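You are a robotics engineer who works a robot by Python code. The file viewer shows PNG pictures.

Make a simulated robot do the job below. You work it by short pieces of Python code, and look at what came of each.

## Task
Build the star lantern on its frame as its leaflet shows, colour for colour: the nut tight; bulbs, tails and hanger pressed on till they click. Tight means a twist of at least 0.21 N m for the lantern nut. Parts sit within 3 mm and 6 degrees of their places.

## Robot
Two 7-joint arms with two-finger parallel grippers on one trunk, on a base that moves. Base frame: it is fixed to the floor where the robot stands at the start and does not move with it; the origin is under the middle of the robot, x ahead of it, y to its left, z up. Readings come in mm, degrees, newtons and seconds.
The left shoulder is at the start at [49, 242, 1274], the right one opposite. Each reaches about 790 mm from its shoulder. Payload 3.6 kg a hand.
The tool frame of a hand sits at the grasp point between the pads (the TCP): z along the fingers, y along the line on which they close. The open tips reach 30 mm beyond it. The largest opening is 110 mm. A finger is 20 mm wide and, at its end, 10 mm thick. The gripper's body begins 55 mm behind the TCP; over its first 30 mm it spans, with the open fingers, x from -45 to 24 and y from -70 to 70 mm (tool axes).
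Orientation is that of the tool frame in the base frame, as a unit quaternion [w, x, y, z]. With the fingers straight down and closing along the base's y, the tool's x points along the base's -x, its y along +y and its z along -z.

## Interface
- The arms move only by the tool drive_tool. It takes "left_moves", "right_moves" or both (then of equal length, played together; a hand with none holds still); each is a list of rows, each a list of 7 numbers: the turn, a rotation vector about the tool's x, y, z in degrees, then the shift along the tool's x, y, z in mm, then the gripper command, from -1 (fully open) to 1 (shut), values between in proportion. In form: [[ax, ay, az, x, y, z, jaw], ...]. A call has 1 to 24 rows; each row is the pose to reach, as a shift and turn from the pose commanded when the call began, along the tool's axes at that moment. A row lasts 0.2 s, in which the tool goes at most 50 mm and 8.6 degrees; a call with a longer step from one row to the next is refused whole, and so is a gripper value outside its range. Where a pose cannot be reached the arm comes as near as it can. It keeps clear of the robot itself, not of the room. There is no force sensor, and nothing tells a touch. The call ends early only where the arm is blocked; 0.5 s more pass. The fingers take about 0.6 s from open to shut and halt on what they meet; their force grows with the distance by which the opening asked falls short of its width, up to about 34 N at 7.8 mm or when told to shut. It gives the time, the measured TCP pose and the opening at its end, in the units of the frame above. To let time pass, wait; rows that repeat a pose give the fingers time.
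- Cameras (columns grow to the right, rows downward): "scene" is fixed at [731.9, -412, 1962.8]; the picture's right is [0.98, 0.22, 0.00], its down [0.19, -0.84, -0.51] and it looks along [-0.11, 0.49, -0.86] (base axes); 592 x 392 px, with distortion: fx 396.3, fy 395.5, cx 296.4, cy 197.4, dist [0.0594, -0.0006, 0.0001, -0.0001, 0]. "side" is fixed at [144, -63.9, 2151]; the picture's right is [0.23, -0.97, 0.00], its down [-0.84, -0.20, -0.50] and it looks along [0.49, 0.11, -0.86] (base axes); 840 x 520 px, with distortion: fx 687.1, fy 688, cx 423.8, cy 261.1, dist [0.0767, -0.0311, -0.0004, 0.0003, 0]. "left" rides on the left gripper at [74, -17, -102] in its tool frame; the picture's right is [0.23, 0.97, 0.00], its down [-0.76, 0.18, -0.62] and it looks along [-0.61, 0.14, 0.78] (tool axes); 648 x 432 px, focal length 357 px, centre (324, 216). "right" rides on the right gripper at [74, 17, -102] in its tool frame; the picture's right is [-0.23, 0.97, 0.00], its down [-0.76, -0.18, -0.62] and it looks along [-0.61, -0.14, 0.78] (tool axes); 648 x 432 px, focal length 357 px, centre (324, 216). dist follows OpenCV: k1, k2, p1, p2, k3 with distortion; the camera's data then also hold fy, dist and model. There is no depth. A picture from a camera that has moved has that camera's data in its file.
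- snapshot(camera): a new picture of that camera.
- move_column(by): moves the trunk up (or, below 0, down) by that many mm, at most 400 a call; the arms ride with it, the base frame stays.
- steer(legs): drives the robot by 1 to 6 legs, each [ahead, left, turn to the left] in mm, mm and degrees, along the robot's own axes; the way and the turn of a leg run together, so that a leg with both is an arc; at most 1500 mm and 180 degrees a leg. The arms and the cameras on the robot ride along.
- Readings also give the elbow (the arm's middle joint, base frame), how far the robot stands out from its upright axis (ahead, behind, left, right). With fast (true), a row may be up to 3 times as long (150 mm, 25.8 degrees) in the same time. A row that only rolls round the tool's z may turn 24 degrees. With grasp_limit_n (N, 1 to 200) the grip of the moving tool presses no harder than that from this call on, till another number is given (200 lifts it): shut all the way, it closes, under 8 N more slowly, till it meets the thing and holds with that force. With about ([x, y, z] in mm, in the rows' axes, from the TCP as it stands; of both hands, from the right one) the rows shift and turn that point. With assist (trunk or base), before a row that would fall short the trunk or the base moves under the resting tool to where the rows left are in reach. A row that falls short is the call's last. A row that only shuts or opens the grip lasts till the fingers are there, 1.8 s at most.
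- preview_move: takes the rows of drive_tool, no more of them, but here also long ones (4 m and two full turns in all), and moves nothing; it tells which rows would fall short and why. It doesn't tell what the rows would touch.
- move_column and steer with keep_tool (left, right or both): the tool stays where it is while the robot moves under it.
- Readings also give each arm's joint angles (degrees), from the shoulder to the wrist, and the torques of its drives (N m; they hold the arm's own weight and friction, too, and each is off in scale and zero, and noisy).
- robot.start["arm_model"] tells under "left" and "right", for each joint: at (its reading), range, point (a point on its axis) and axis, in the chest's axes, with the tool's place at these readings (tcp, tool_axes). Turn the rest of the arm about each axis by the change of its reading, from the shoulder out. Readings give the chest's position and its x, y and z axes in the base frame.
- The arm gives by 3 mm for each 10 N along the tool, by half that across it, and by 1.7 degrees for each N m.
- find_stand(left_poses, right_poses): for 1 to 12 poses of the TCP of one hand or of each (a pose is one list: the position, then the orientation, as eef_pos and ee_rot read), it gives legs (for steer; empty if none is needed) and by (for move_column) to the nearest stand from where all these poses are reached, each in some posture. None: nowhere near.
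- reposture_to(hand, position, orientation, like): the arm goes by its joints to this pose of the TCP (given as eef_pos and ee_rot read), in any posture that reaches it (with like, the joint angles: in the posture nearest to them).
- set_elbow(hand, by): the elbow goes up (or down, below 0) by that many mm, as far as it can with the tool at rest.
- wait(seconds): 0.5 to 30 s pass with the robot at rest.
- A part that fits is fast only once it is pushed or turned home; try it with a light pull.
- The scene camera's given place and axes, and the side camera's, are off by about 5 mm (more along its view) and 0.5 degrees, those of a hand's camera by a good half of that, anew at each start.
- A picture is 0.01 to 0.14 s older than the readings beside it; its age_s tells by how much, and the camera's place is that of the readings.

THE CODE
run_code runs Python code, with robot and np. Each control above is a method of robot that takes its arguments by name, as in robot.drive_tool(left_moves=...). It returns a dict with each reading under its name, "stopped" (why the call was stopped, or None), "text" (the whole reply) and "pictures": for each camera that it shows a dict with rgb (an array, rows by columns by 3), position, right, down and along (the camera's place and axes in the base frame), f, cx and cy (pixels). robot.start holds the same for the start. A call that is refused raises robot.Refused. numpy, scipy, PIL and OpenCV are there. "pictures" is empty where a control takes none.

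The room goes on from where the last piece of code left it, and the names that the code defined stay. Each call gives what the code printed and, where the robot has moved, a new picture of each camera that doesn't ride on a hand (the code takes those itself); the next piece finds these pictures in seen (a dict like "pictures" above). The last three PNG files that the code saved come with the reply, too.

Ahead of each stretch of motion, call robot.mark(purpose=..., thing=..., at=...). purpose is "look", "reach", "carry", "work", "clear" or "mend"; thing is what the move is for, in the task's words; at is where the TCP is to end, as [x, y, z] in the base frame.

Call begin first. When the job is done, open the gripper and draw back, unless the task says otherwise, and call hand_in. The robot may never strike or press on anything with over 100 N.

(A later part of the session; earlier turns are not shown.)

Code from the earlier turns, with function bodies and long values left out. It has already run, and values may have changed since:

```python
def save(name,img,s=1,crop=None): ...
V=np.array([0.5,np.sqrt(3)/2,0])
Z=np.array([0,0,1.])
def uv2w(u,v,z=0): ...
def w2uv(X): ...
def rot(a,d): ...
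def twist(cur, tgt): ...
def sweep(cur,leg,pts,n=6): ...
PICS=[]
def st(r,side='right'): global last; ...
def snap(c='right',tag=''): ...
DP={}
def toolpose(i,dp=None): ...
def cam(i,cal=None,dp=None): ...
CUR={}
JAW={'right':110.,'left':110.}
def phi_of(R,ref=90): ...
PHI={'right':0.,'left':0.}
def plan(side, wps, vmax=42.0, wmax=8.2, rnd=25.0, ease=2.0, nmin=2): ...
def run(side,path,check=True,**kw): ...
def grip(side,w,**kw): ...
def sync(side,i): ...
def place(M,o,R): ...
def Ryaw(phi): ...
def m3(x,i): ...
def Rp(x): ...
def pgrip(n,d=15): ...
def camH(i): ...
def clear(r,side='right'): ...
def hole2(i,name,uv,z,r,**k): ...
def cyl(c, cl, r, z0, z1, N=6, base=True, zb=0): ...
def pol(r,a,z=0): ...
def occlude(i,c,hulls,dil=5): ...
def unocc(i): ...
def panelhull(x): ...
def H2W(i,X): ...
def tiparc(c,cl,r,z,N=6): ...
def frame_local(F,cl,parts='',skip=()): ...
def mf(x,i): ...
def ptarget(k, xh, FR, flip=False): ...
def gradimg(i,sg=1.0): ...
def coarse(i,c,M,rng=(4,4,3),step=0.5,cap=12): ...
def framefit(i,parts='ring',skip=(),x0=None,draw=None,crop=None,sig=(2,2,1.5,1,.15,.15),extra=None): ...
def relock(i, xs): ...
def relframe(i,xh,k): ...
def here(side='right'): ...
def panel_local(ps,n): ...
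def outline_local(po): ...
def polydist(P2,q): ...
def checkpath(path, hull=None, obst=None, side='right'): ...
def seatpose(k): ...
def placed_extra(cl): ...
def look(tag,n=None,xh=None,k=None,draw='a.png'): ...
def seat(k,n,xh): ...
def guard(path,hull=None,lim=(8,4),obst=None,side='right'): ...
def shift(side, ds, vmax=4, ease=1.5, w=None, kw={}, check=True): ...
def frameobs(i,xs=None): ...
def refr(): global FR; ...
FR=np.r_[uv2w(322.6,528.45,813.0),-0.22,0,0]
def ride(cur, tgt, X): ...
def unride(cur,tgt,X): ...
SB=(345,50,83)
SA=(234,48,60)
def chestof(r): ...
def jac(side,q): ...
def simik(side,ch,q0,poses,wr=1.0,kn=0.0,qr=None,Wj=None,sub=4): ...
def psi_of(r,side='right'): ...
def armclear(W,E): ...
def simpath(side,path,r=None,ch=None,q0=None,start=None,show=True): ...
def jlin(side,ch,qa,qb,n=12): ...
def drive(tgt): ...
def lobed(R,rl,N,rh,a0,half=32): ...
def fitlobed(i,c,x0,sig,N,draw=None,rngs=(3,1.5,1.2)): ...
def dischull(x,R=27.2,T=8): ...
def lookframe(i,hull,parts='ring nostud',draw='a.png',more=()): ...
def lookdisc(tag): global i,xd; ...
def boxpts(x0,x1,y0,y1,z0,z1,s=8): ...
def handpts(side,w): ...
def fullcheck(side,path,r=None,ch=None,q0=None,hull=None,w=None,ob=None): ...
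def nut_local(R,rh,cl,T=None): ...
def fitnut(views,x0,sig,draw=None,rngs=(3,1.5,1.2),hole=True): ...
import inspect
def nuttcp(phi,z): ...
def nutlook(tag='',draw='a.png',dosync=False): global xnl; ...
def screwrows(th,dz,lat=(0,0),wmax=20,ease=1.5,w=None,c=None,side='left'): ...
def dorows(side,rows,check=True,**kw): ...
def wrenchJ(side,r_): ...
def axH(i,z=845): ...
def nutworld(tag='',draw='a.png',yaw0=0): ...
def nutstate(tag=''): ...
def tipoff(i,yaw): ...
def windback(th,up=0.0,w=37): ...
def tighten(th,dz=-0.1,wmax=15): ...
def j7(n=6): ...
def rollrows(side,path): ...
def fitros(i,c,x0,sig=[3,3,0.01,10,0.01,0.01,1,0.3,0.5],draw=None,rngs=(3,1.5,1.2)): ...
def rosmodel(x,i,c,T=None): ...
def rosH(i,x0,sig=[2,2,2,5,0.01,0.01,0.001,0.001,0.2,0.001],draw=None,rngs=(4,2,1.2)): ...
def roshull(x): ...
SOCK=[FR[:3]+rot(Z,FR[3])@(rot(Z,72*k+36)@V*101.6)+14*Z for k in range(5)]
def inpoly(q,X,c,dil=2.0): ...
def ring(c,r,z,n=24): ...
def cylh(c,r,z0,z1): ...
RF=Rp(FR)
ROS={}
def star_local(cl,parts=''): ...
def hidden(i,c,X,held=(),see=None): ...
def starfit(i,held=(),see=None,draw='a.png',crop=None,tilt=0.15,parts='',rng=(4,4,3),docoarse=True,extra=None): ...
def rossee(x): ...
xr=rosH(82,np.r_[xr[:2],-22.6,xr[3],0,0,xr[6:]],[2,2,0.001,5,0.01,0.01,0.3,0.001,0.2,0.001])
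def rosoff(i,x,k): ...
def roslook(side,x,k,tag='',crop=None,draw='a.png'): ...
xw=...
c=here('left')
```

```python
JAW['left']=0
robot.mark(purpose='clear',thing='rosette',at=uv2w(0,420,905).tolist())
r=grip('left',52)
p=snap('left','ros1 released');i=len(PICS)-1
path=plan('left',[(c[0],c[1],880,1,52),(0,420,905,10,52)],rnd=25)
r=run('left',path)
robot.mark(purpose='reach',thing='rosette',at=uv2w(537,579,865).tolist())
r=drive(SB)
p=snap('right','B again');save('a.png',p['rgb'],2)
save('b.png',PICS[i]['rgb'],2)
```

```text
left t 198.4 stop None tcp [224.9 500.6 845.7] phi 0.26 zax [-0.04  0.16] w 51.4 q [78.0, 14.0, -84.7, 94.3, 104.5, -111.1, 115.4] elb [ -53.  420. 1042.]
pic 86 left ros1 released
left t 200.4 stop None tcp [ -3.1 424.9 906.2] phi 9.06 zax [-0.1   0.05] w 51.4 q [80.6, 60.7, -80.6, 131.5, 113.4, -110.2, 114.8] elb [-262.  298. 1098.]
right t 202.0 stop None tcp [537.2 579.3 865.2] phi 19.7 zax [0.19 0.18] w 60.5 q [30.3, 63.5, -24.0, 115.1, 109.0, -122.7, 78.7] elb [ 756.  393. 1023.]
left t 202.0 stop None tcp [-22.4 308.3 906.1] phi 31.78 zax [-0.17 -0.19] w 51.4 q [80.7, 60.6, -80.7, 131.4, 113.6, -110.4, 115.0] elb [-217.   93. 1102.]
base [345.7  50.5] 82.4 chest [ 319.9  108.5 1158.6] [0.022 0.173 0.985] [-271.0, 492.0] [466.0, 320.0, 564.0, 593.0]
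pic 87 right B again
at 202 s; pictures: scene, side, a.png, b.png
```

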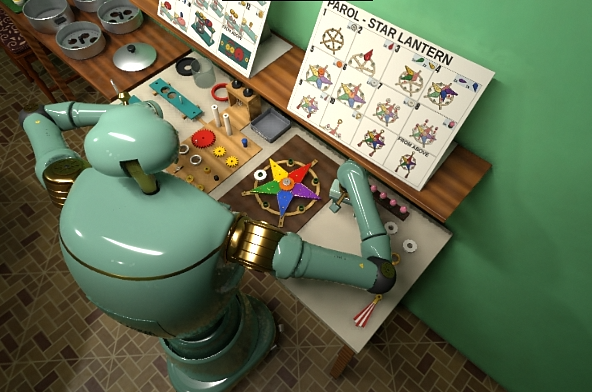

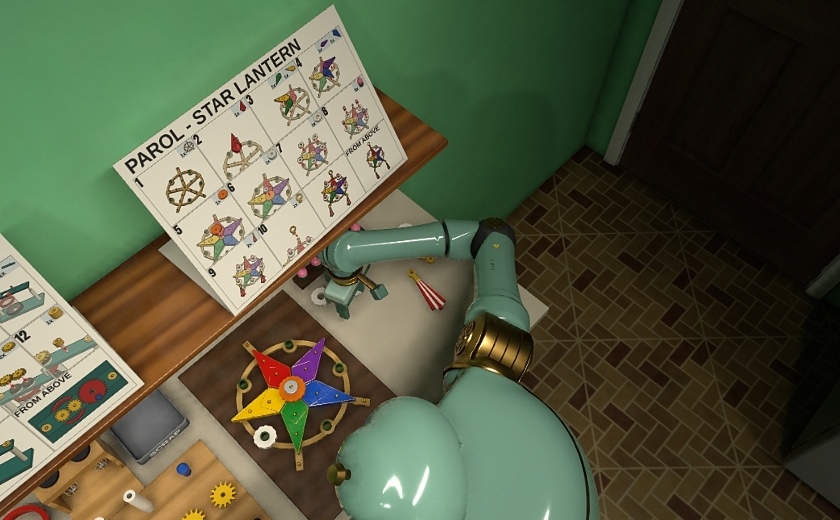

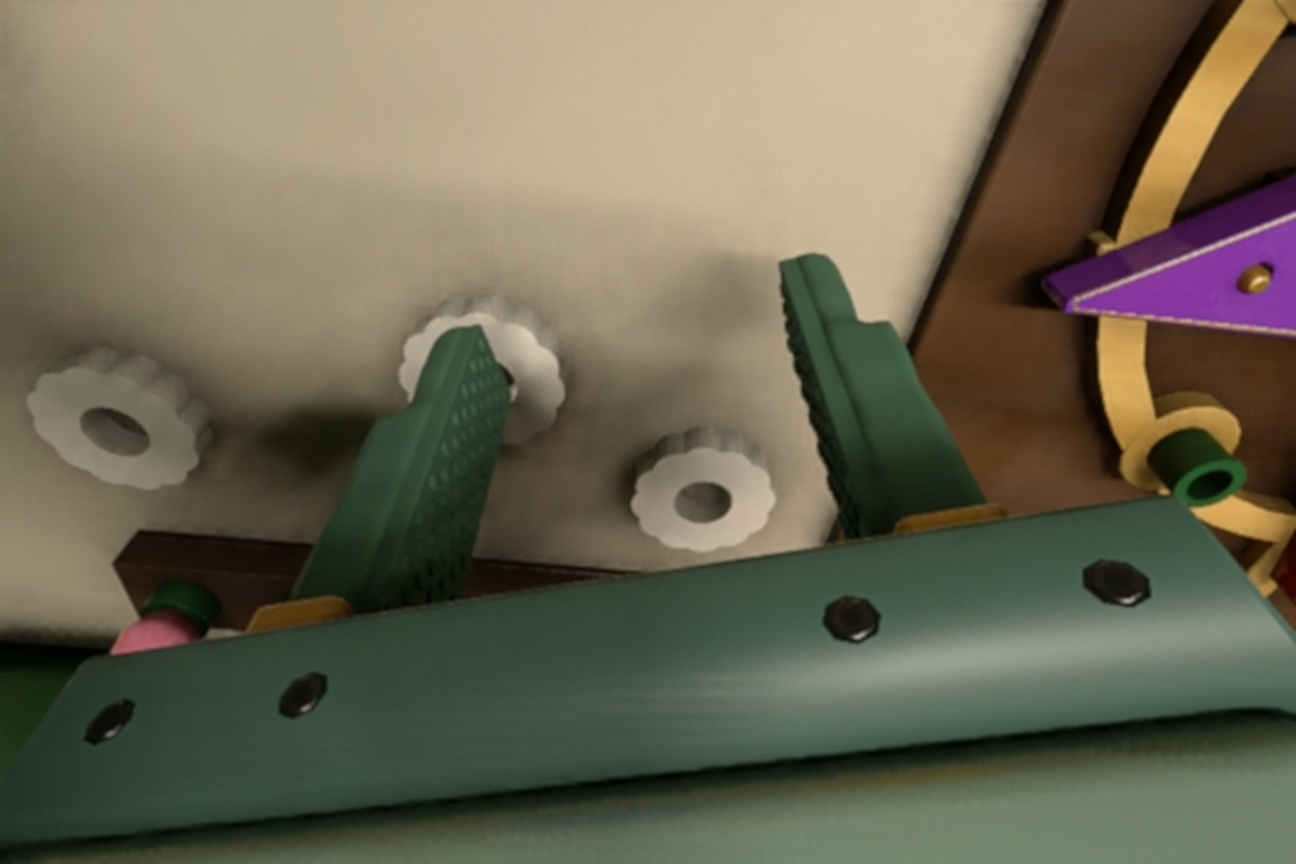

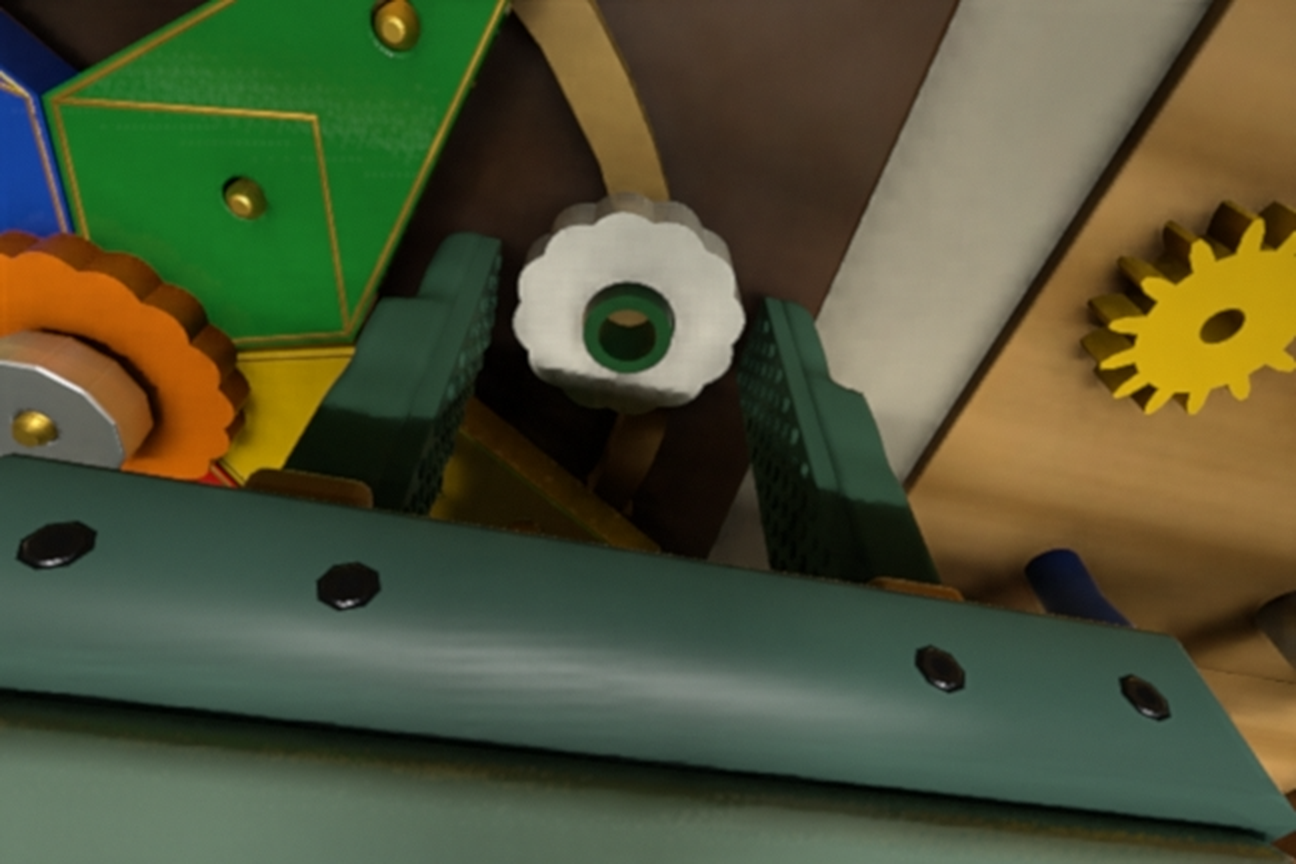

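```python
i=87
starfit(i,draw='a.png')
import io,contextlib
def findros(i,uv,draw=None):
    c=cam(i);best=None
    for yw in (0,7.5,15,22.5):
        x0=np.r_[uv2w(uv[0],uv[1],806.6),yw,0,0,22.05,6.75,8.87]
        M=place(lobed(22.05,6.75,12,8.87,0),x0[:3],Rp(x0));d,sc=coarse(i,c,M,rng=(5,5,0),cap=25)
        if best is None or sc>best[0]: x0[:3]+=d;best=(sc,x0)
    return fitros(i,c,best[1],[2,2,0.01,8,0.01,0.01,0.5,0.001,0.2],draw=draw,rngs=(2,1.5,1.2))
RW={}
for n,uv in (('w1',(509.1,652.6)),('w2',(575.2,616.7)),('w3',(678.8,645.4))): RW[n]=findros(i,uv)
RW['w4']=findros(30,(759.7,633.4))
print(CUR['right'][0],toolpose(i)[0])
```

```text
sd [0.19 0.35 0.42 0.04 0.12 0.16]
n 130 mad 0.289 inl 0.91
hand [535.81 579.67 865.79] 20.15 dp [-1.67  1.14  0.43] [-0.07 -0.1   0.45]
n 99 mad 0.144 inl 1.0
87 [507.35 653.25 806.6 ] [10.8  -0.   -0.   22.05  6.75  8.74] sd [0.02 0.02 0.01 0.19 0.01 0.01 0.02 0.   0.02]
n 39 mad 0.155 inl 1.0
87 [573.51 617.68 806.6 ] [-0.   -0.   -0.   21.99  6.75  8.87] sd [0.03 0.03 0.01 0.2  0.01 0.01 0.02 0.   0.12]
n 100 mad 0.143 inl 1.0
87 [676.82 647.84 806.6 ] [ 6.78  0.   -0.   22.05  6.75  8.84] sd [0.02 0.01 0.01 0.17 0.01 0.01 0.01 0.   0.02]
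n 99 mad 0.142 inl 1.0
30 [759.75 633.15 806.6 ] [20.32 -0.   -0.   22.07  6.75  8.84] sd [0.01 0.01 0.01 0.16 0.01 0.01 0.01 0.   0.01]
[754.9 233.1 865.2] [753.85802062 234.10065774 865.79310953]
at 202 s; pictures: a.png
```

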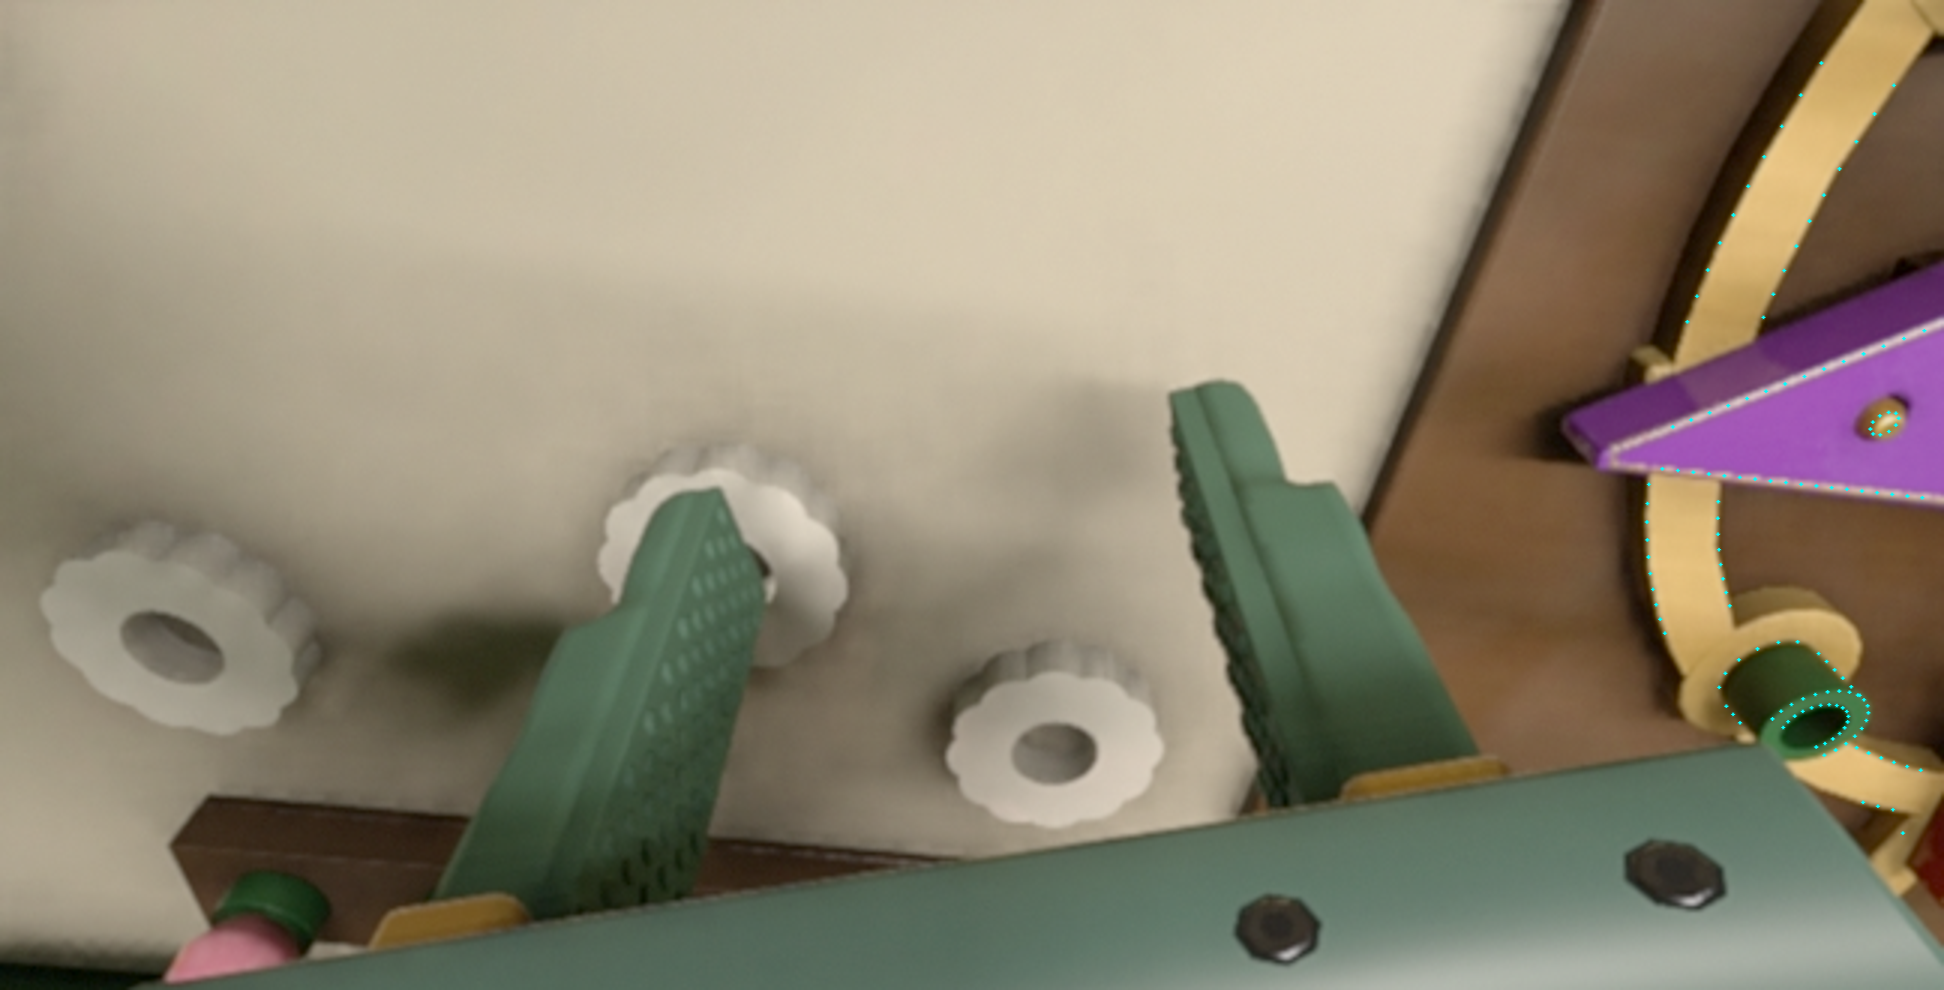

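```python
def setframe(dyaw,dxy=(0,0)):
    global FR,RF,SOCK
    A=rot(Z,dyaw);c0=FR[:3].copy();FR=FR.copy();FR[3]+=dyaw;FR[:3]+=uv2w(*dxy,0);RF=Rp(FR)
    for k,x in ROS.items(): x[:3]=FR[:3]+A@(x[:3]-c0);x[3]+=dyaw
    SOCK=[FR[:3]+rot(Z,FR[3])@(rot(Z,72*k+36)@V*101.6)+14*Z for k in range(5)]
setframe(-0.45)
DP.pop(87);starfit(87,draw=None)
for n,uv in (('w1',(509.1,652.6)),('w2',(575.2,616.7)),('w3',(678.8,645.4))): RW[n]=findros(87,uv)
sync('right',87);PHI['right']=phi_of(CUR['right'][1],20)
OB2={'nut':(322.6,528.45,14.5,849),'disc':(322.6,528.45,27,833)}
for k_,u_ in enumerate((513.6,553.8,593.8,633.8,674.0)): OB2['bulb%d'%k_]=(u_,712,12,848)
for k_ in range(5): OB2['sock%d'%k_]=(*w2uv(SOCK[k_])[:2],8.4,827)
for k_ in range(5):
    for r_ in(49.5,89.4): OB2['pin%d_%d'%(k_,r_)]=(*w2uv(FR[:3]+RF@pol(r_,72*k_))[:2],3,827)
def pickros(n,via,ph):
    t=w2uv(RW[n][:3])
    path=plan('right',via+[(t[0],t[1],850,ph,56),(t[0],t[1],829.8,ph,55)],rnd=22,vmax=40)
    o,cl,mg=fullcheck('right',path,ob=OB2);guard(path,None);assert cl>3 and mg>5
    robot.mark(purpose='reach',thing='rosette',at=uv2w(t[0],t[1],829.8).tolist())
    r=run('right',path)
    p=snap('right','at '+n);i=len(PICS)-1
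    x=rosH(i,np.r_[uv2w(0,0,-23.2),RW[n][3]-ph,0,0,22.05,6.75,8.87,9.9],rngs=(8,4,2,1.2))
    assert abs(w2uv(x[:3])[0])<4 and abs(w2uv(x[:3])[1])<4 and x[2]<-20.8,'off'
    r=dorows('right',[[0,0,0,0,0,0,1.0]]*2,grasp_limit_n=15)
    p=snap('right','grip '+n);i=len(PICS)-1
    return rosH(i,x,[2,2,2,5,0.01,0.01,0.001,0.001,0.2,0.001],draw='a.png',rngs=(6,3,1.5,1.2))
xr=pickros('w2',[],15)
```

```text
sd [0.18 0.34 0.41 0.04 0.12 0.15]
n 130 mad 0.288 inl 0.92
hand [536.21 578.01 865.75] 19.7 dp [-1.27 -0.51  0.38] [-0.08 -0.09  0.01]
n 99 mad 0.142 inl 1.0
87 [508.31 651.75 806.6 ] [10.36 -0.   -0.   22.04  6.75  8.74] sd [0.02 0.02 0.01 0.19 0.01 0.01 0.02 0.   0.02]
n 39 mad 0.151 inl 1.0
87 [574.17 615.67 806.6 ] [-0.49 -0.   -0.   21.98  6.75  8.87] sd [0.03 0.03 0.01 0.19 0.01 0.01 0.02 0.   0.12]
n 100 mad 0.141 inl 1.0
87 [677.64 644.98 806.6 ] [ 6.36 -0.   -0.   22.04  6.75  8.84] sd [0.02 0.01 0.01 0.17 0.01 0.01 0.01 0.   0.02]
sync: actual-assumed [-1.   -1.31  0.55] [-0.11 -0.08  0.  ]
shelf clearance wrist/forearm/elbow [ 24.  39. 139.] joint margins [ 93.  83. 124.  31.  55.  42.  95.] elbow z min 1007 end [  27.   60.  -19.  103.  102. -118.   68.] [ 754.  388. 1007.]
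rows 4 [('bulb3', 45.4, 'hand', 3), ('bulb2', 48.1, 'hand', 3), ('bulb1', 55.3, 'hand', 3), ('bulb4', 63.2, 'hand', 3), ('bulb0', 63.6, 'hand', 3), ('pin4_89', 86.9, 'hand', 0)]
rows 4 min shelf 21.9 min obstacle 176.8 at row 0.0
right t 203.4 stop None tcp [575.5 615.  830.3] phi 14.89 zax [-0.04 -0.11] w 55.1 q [27.2, 60.9, -20.7, 102.7, 101.7, -116.5, 67.7] elb [ 757.  391. 1014.]
pic 88 right at w2
n 114 mad 0.141 inl 0.96
rosette in hand [  0.68   0.35 -23.15] [-15.32   0.    -0.    22.05   6.75   8.9    9.9 ] sd [0.03 0.02 0.05 0.11 0.01 0.01 0.   0.   0.01 0.  ]
right t 204.8 stop None tcp [575.3 614.7 830.4] phi 14.73 zax [ 0.02 -0.26] w 41.6 q [26.8, 60.2, -19.7, 102.6, 101.8, -117.7, 68.1] elb [ 752.  389. 1007.]
pic 89 right grip w2
n 92 mad 0.148 inl 0.98
rosette in hand [  0.44   0.23 -23.19] [-15.09   0.    -0.    22.05   6.75   8.92   9.9 ] sd [0.03 0.03 0.07 0.14 0.01 0.01 0.   0.   0.01 0.  ]
at 205 s; pictures: scene, side, a.png
```

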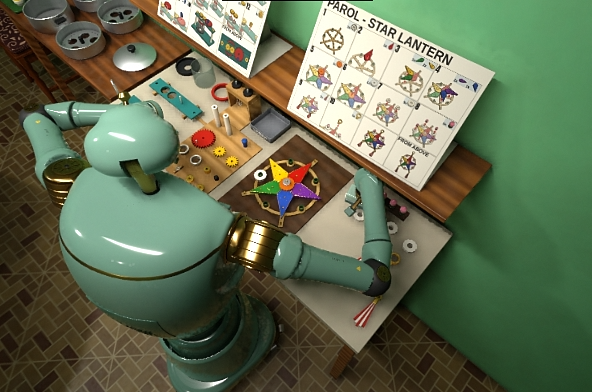

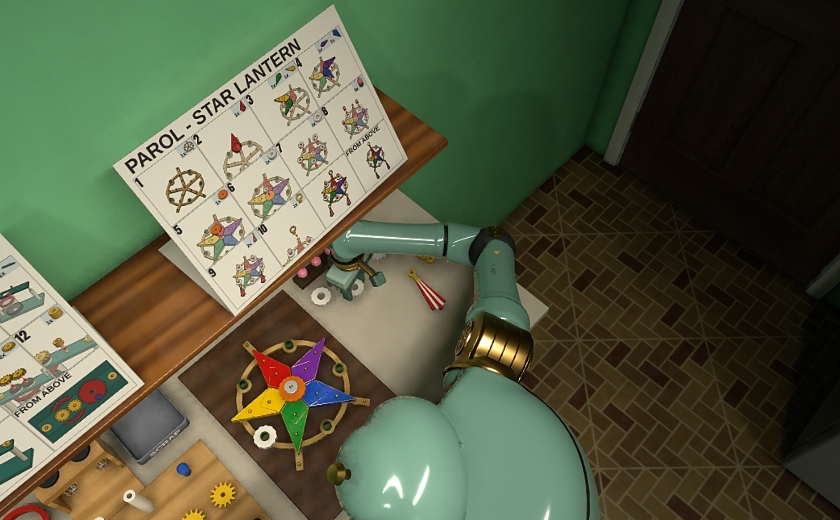

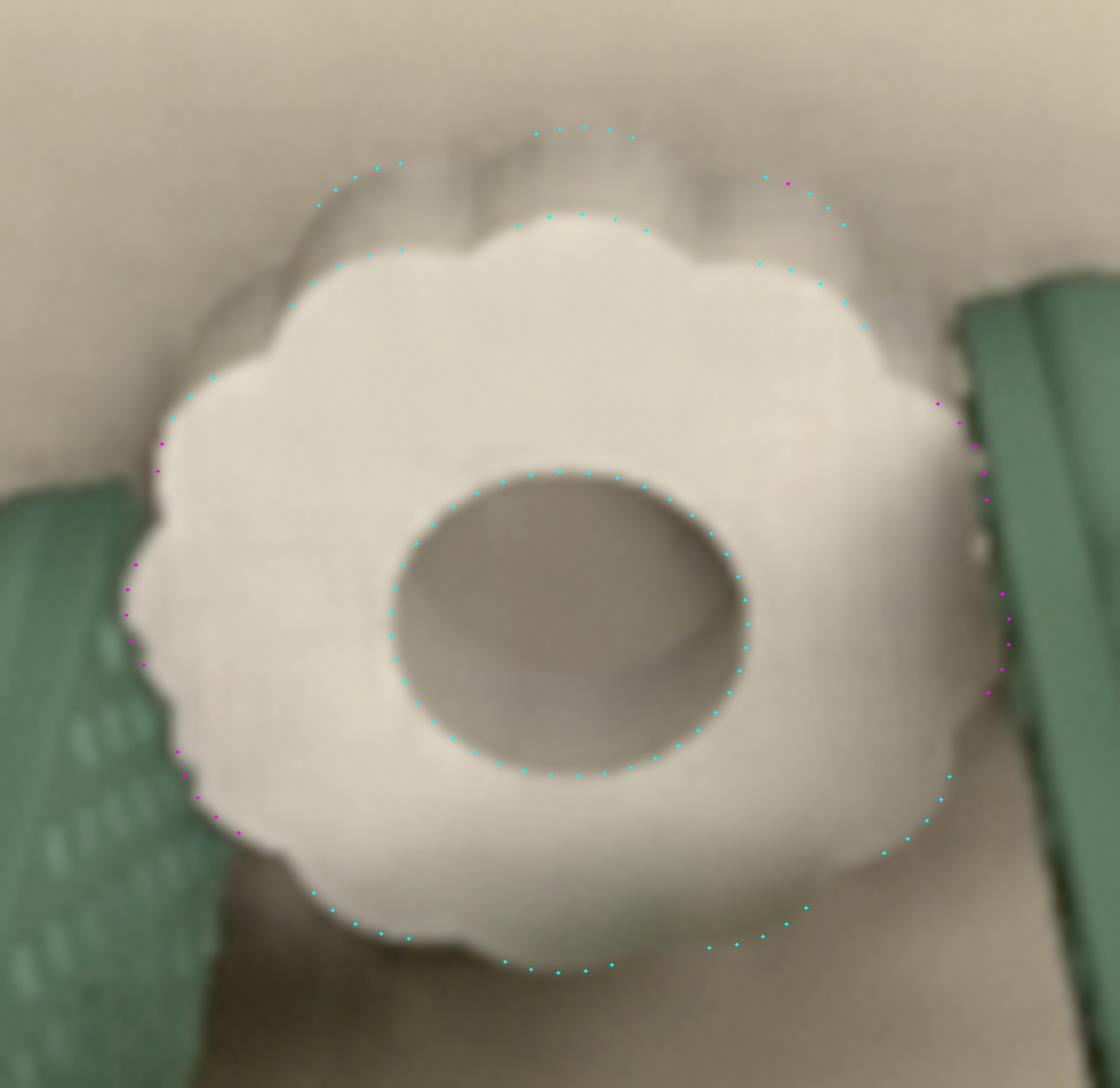

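```python
def fixz(x,i,dz=0.15):
    x=x.copy();x[2]+=dz;return rosH(i,x,[2,2,0.001,5,0.01,0.01,0.3,0.001,0.2,0.001])
def carryros(x,k,via,ph,gap=7.0):
    c=here('right');t=w2uv(SOCK[k]-rot(Z,ph)@np.r_[x[:2],0]);t[2]=827+gap+10-x[2];JAW['right']=0
    path=plan('right',[(c[0],c[1],866,PHI['right'],0)]+[(*v,0) for v in via]+[(*t,ph,0)],rnd=22,vmax=40)
    o,cl,mg=fullcheck('right',path,hull=roshull(x),w=42,ob=OB2);guard(path,roshull(x));assert cl>3 and mg>5
    robot.mark(purpose='carry',thing='rosette',at=uv2w(t[0],t[1],846).tolist())
    r=run('right',path)
    p=snap('right','ros hover');i=len(PICS)-1
    starfit(i,[roshull(x)],rossee(x));x2=rosH(i,x,[2,2,0.001,5,0.01,0.01,0.3,0.001,0.2,0.001]);sync('right',i);d=rosoff(i,x2,k);print('offset',d.round(2));return x2,d
xr=fixz(xr,89)
xr,d=carryros(xr,0,[(400,614,869,25)],30)
```

```text
n 92 mad 0.149 inl 0.98
rosette in hand [  0.42   0.14 -23.04] [-15.07   0.    -0.    22.03   6.75   8.91   9.9 ] sd [0.01 0.01 0.   0.14 0.01 0.01 0.01 0.   0.01 0.  ]
shelf clearance wrist/forearm/elbow [ 18.  37. 103.] joint margins [93. 42. 98. 38. 54. 25. 80.] elbow z min 986 end [  63.   19.  -49.   84.  102. -138.   90.] [514. 482. 988.]
rows 11 [('sock0', 7.3, 'hand', 9), ('pin0_89', 7.5, 'hand', 8), ('sock4', 8.3, 'hand', 7), ('pin0_49', 12.6, 'hand', 8), ('pin1_89', 28.8, 'hand', 10), ('disc', 34.9, 'hand', 7)]
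rows 11 min shelf 18.3 min obstacle 58.2 at row 7.5
right t 207.5 stop None tcp [265.  611.4 867.7] phi 30.0 zax [-0.13  0.39] w 41.6 q [62.8, 19.3, -49.2, 84.1, 102.3, -137.5, 89.9] elb [516. 485. 987.]
pic 90 right ros hover
sd [0.04 0.04 0.12 0.03 0.08 0.05]
n 265 mad 0.318 inl 0.85
hand [264.43 610.58 867.15] 29.83 dp [ 0.11 -1.09 -1.18] [-0.59 -0.13 -0.1 ]
n 92 mad 0.137 inl 1.0
rosette in hand [  0.43   0.22 -23.04] [-15.25   0.    -0.    22.13   6.75   8.84   9.9 ] sd [0.01 0.01 0.   0.13 0.01 0.01 0.01 0.   0.01 0.  ]
sync: actual-assumed [ 0.87 -0.43  0.1 ] [-0.19  0.09 -0.17]
offset [ 0.79 -0.46  7.1 ]
at 207 s; pictures: scene, side, a.png
```

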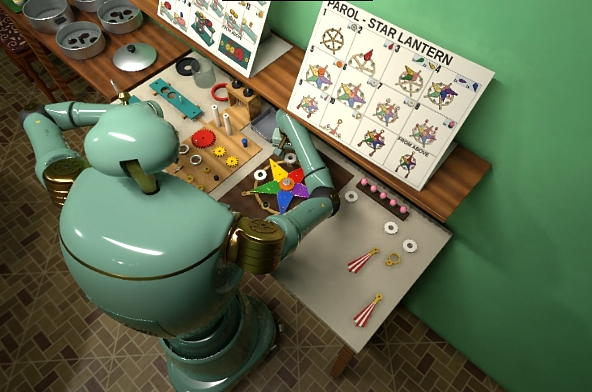

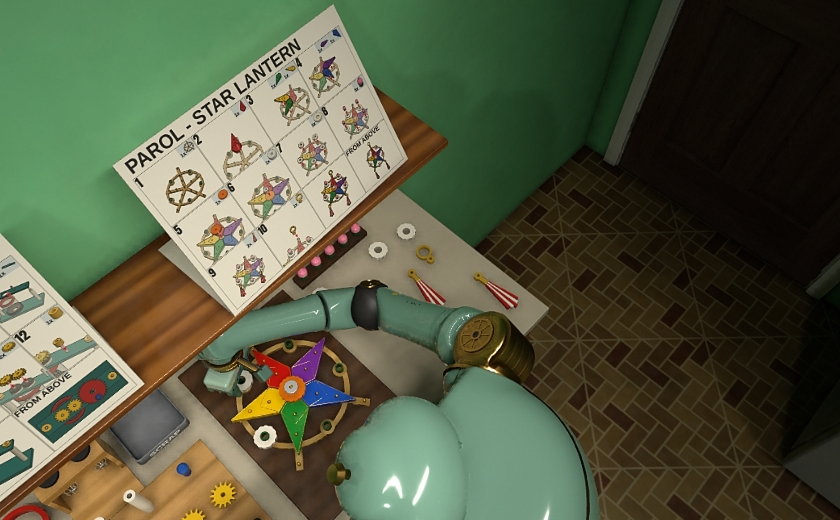

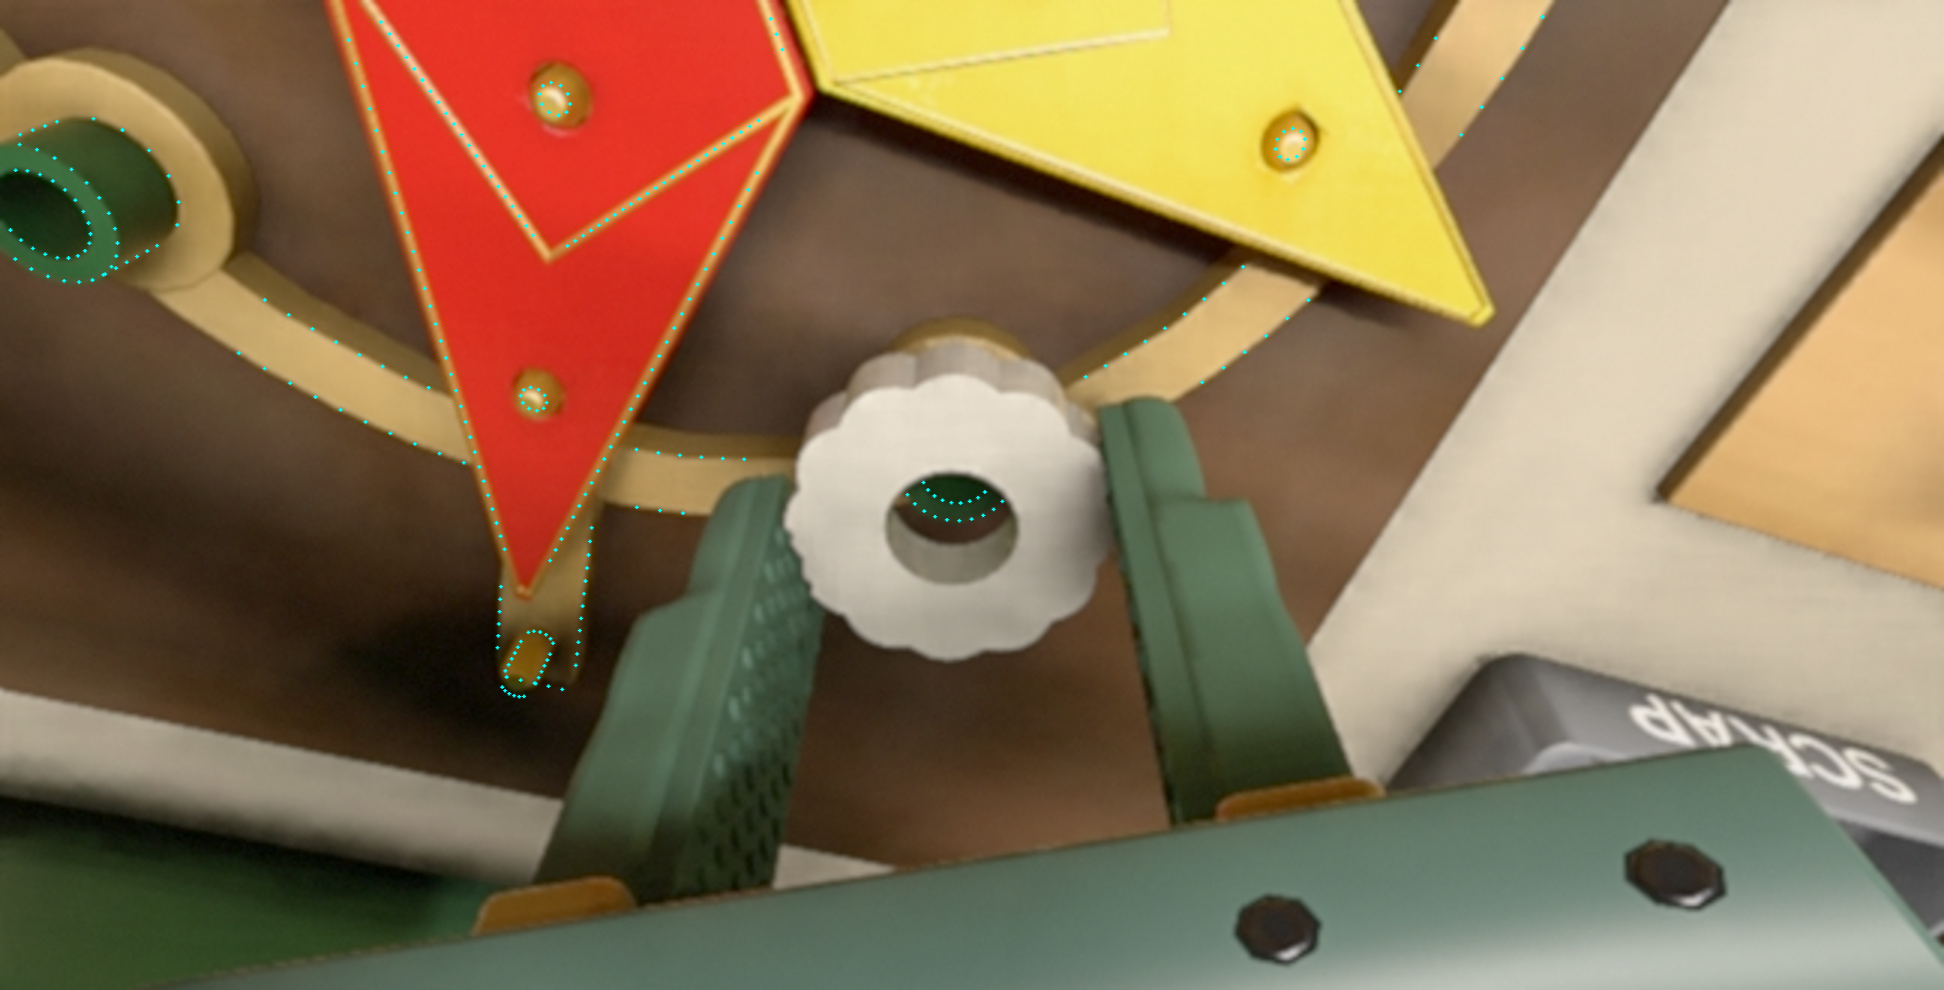

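```python
def entros(x,k,d):
    r=shift('right',[[-d[0],-d[1],-d[2]*0.5],[-d[0],-d[1],-d[2]+1.5]],vmax=3)
    i,d=roslook('right',x,k,'ros near',draw='b.png');sync('right',i)
    r=shift('right',[[-d[0],-d[1],-0.3*d[2]],[-d[0],-d[1],-d[2]-2.2]],vmax=1.6)
    i,d=roslook('right',x,k,'ros in');return i,d
i,d=entros(xr,0,d)
```

```text
right t 208.4 stop None tcp [264.8 611.6 861.5] phi 30.0 zax [-0.24  0.42] w 41.6 q [62.1, 19.2, -49.0, 83.8, 101.0, -136.6, 88.9] elb [516. 482. 984.]
pic 91 right ros near
sd [0.04 0.03 0.1  0.02 0.07 0.05]
n 250 mad 0.313 inl 0.89
hand [265.15 610.45 861.56] 29.75 dp [ 0.49 -2.17 -0.02] [-0.66 -0.2  -0.23]
offset [ 1.53 -0.64  1.51] actual-cmd [ 1.51 -0.59  0.01] [16.33, 0.3, 6.75, 3.15, -0.25, 0.03, -0.24]
sync: actual-assumed [ 1.51 -0.59  0.01] [-0.09 -0.03 -0.08]
right t 209.5 stop None tcp [263.3 614.4 858.4] phi 29.92 zax [-0.3  0.2] w 41.6 q [61.8, 18.6, -48.7, 82.7, 99.7, -135.8, 87.5] elb [512. 482. 984.]
pic 92 right ros in
sd [0.04 0.04 0.11 0.02 0.07 0.05]
n 227 mad 0.293 inl 0.88
hand [263.4  612.38 857.44] 29.81 dp [-0.71 -1.62 -0.81] [-0.54 -0.23 -0.1 ]
offset [-0.18  1.25 -2.6 ] actual-cmd [-0.22  1.29 -0.4 ] [16.06, 0.27, 6.66, 3.56, -0.19, -0.05, -0.17]
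at 210 s; pictures: scene, side, b.png, a.png
```

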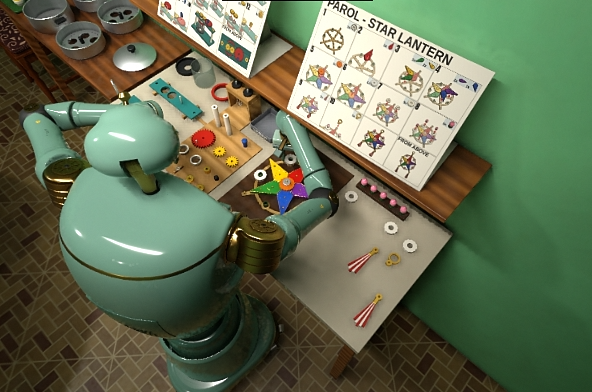

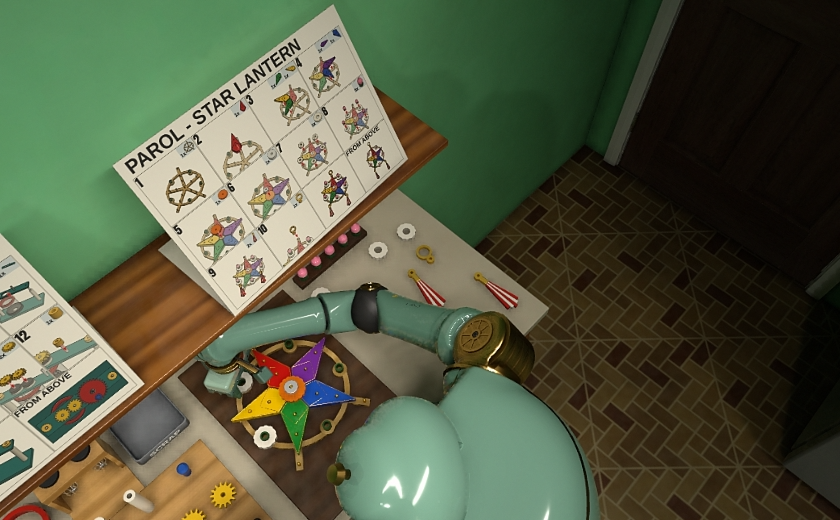

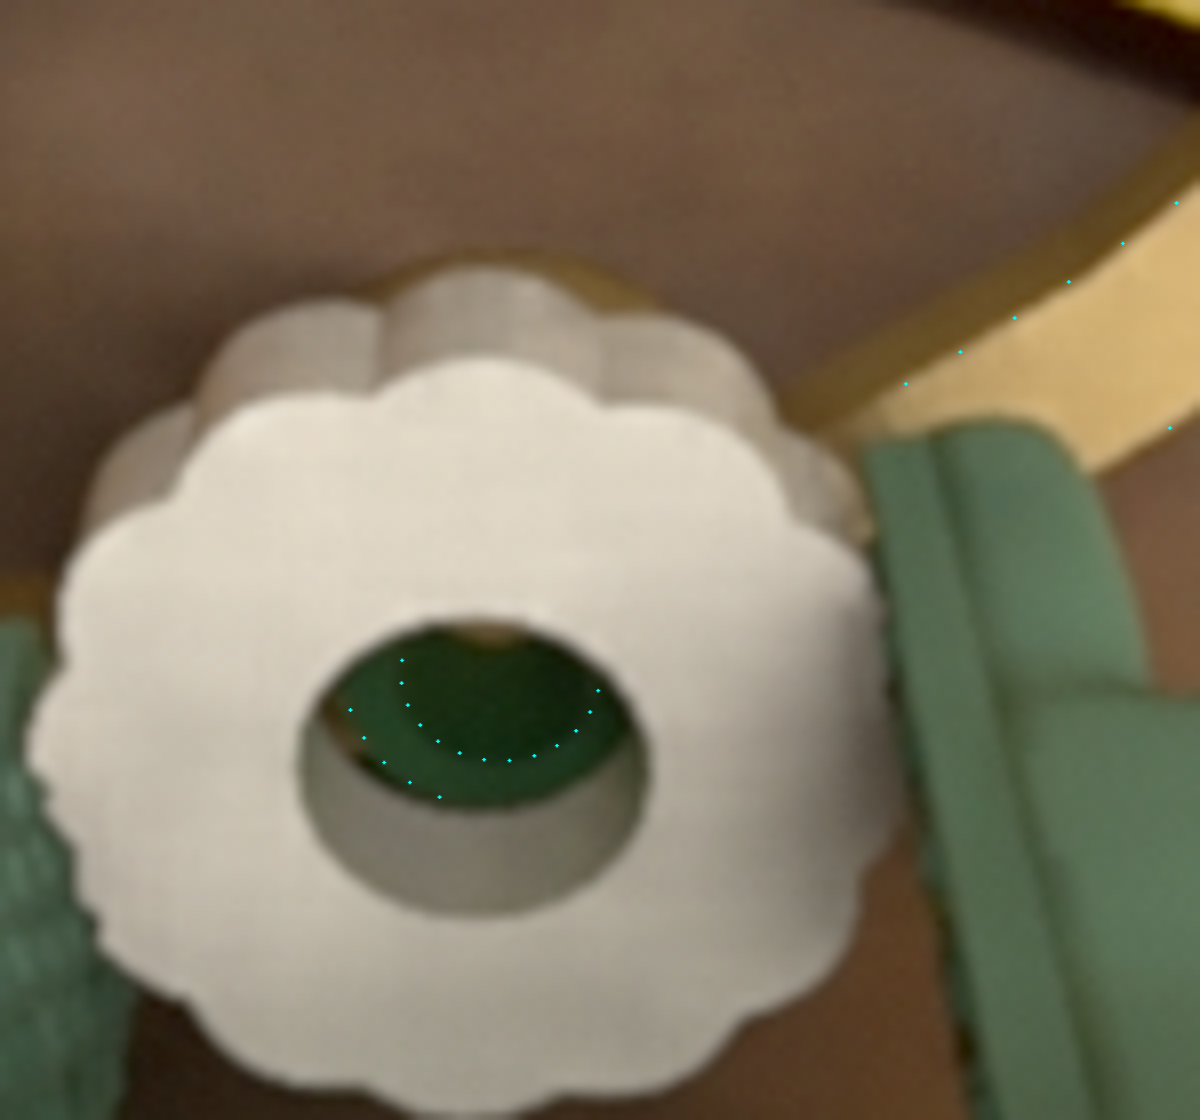

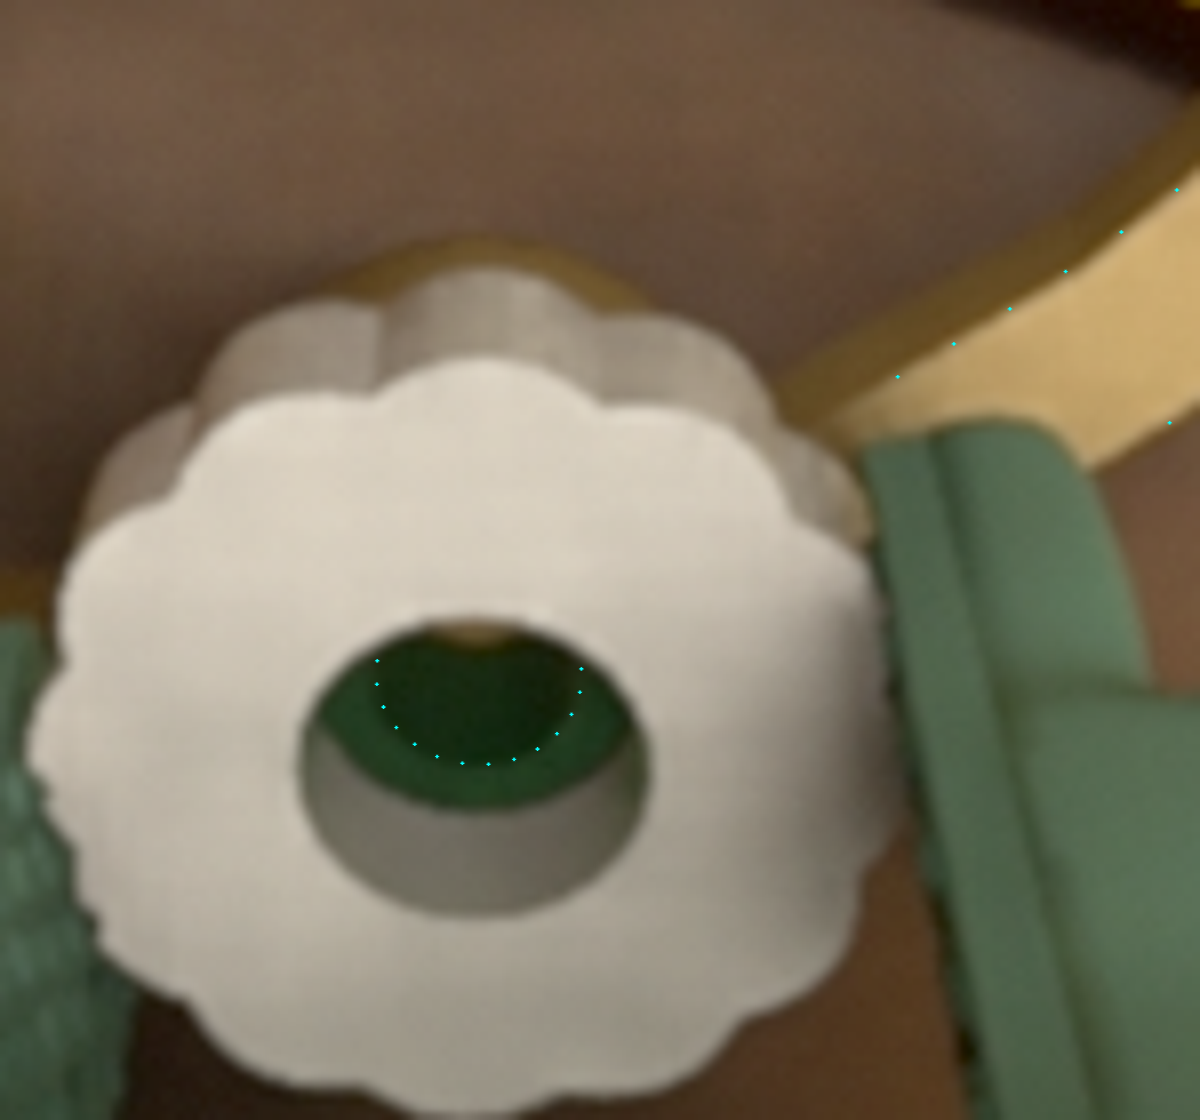

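```python
r=shift('right',[[0.1,-0.6,-3.5]],vmax=2.5)
i,d=roslook('right',xr,0,'ros in',draw='b.png')
lag=(toolpose(i)[0]-CUR['right'][0])[2]
if lag<1.2:
    r=shift('right',[[-0.5*d[0],-0.5*d[1],-14.2-d[2]+lag*0]],vmax=3.5)
    i,d=roslook('right',xr,0,'ros seat')
```

```text
right t 210.4 stop None tcp [262.3 611.7 854.8] phi 29.84 zax [-0.16  0.28] w 41.6 q [61.4, 18.5, -48.6, 82.4, 98.8, -135.2, 86.8] elb [512. 479. 981.]
pic 93 right ros in
sd [0.05 0.04 0.11 0.03 0.07 0.06]
n 222 mad 0.297 inl 0.86
hand [263.75 612.31 853.65] 29.79 dp [ 1.05 -0.18 -1.33] [-0.64 -0.22 -0.04]
offset [ 0.18  1.17 -6.4 ] actual-cmd [ 0.03  1.81 -0.7 ] [16.13, 0.22, 6.6, 3.54, -0.29, 0.01, -0.23]
right t 211.4 stop None tcp [261.8 611.1 847.1] phi 30.0 zax [-0.19  0.17] w 41.6 q [60.4, 18.4, -48.5, 82.4, 97.1, -134.0, 85.8] elb [511. 475. 976.]
pic 94 right ros seat
sd [0.04 0.03 0.08 0.03 0.05 0.05]
n 213 mad 0.281 inl 0.79
hand [264.08 610.85 846.43] 29.88 dp [ 1.72 -0.78 -0.47] [-0.32  0.03 -0.08]
offset [  0.35  -0.13 -13.61] actual-cmd [ 0.44  0.94 -0.11] [15.82, 0.8, 6.49, 3.62, -0.03, 0.0, -0.19]
at 211 s; pictures: scene, side, b.png, a.png
```

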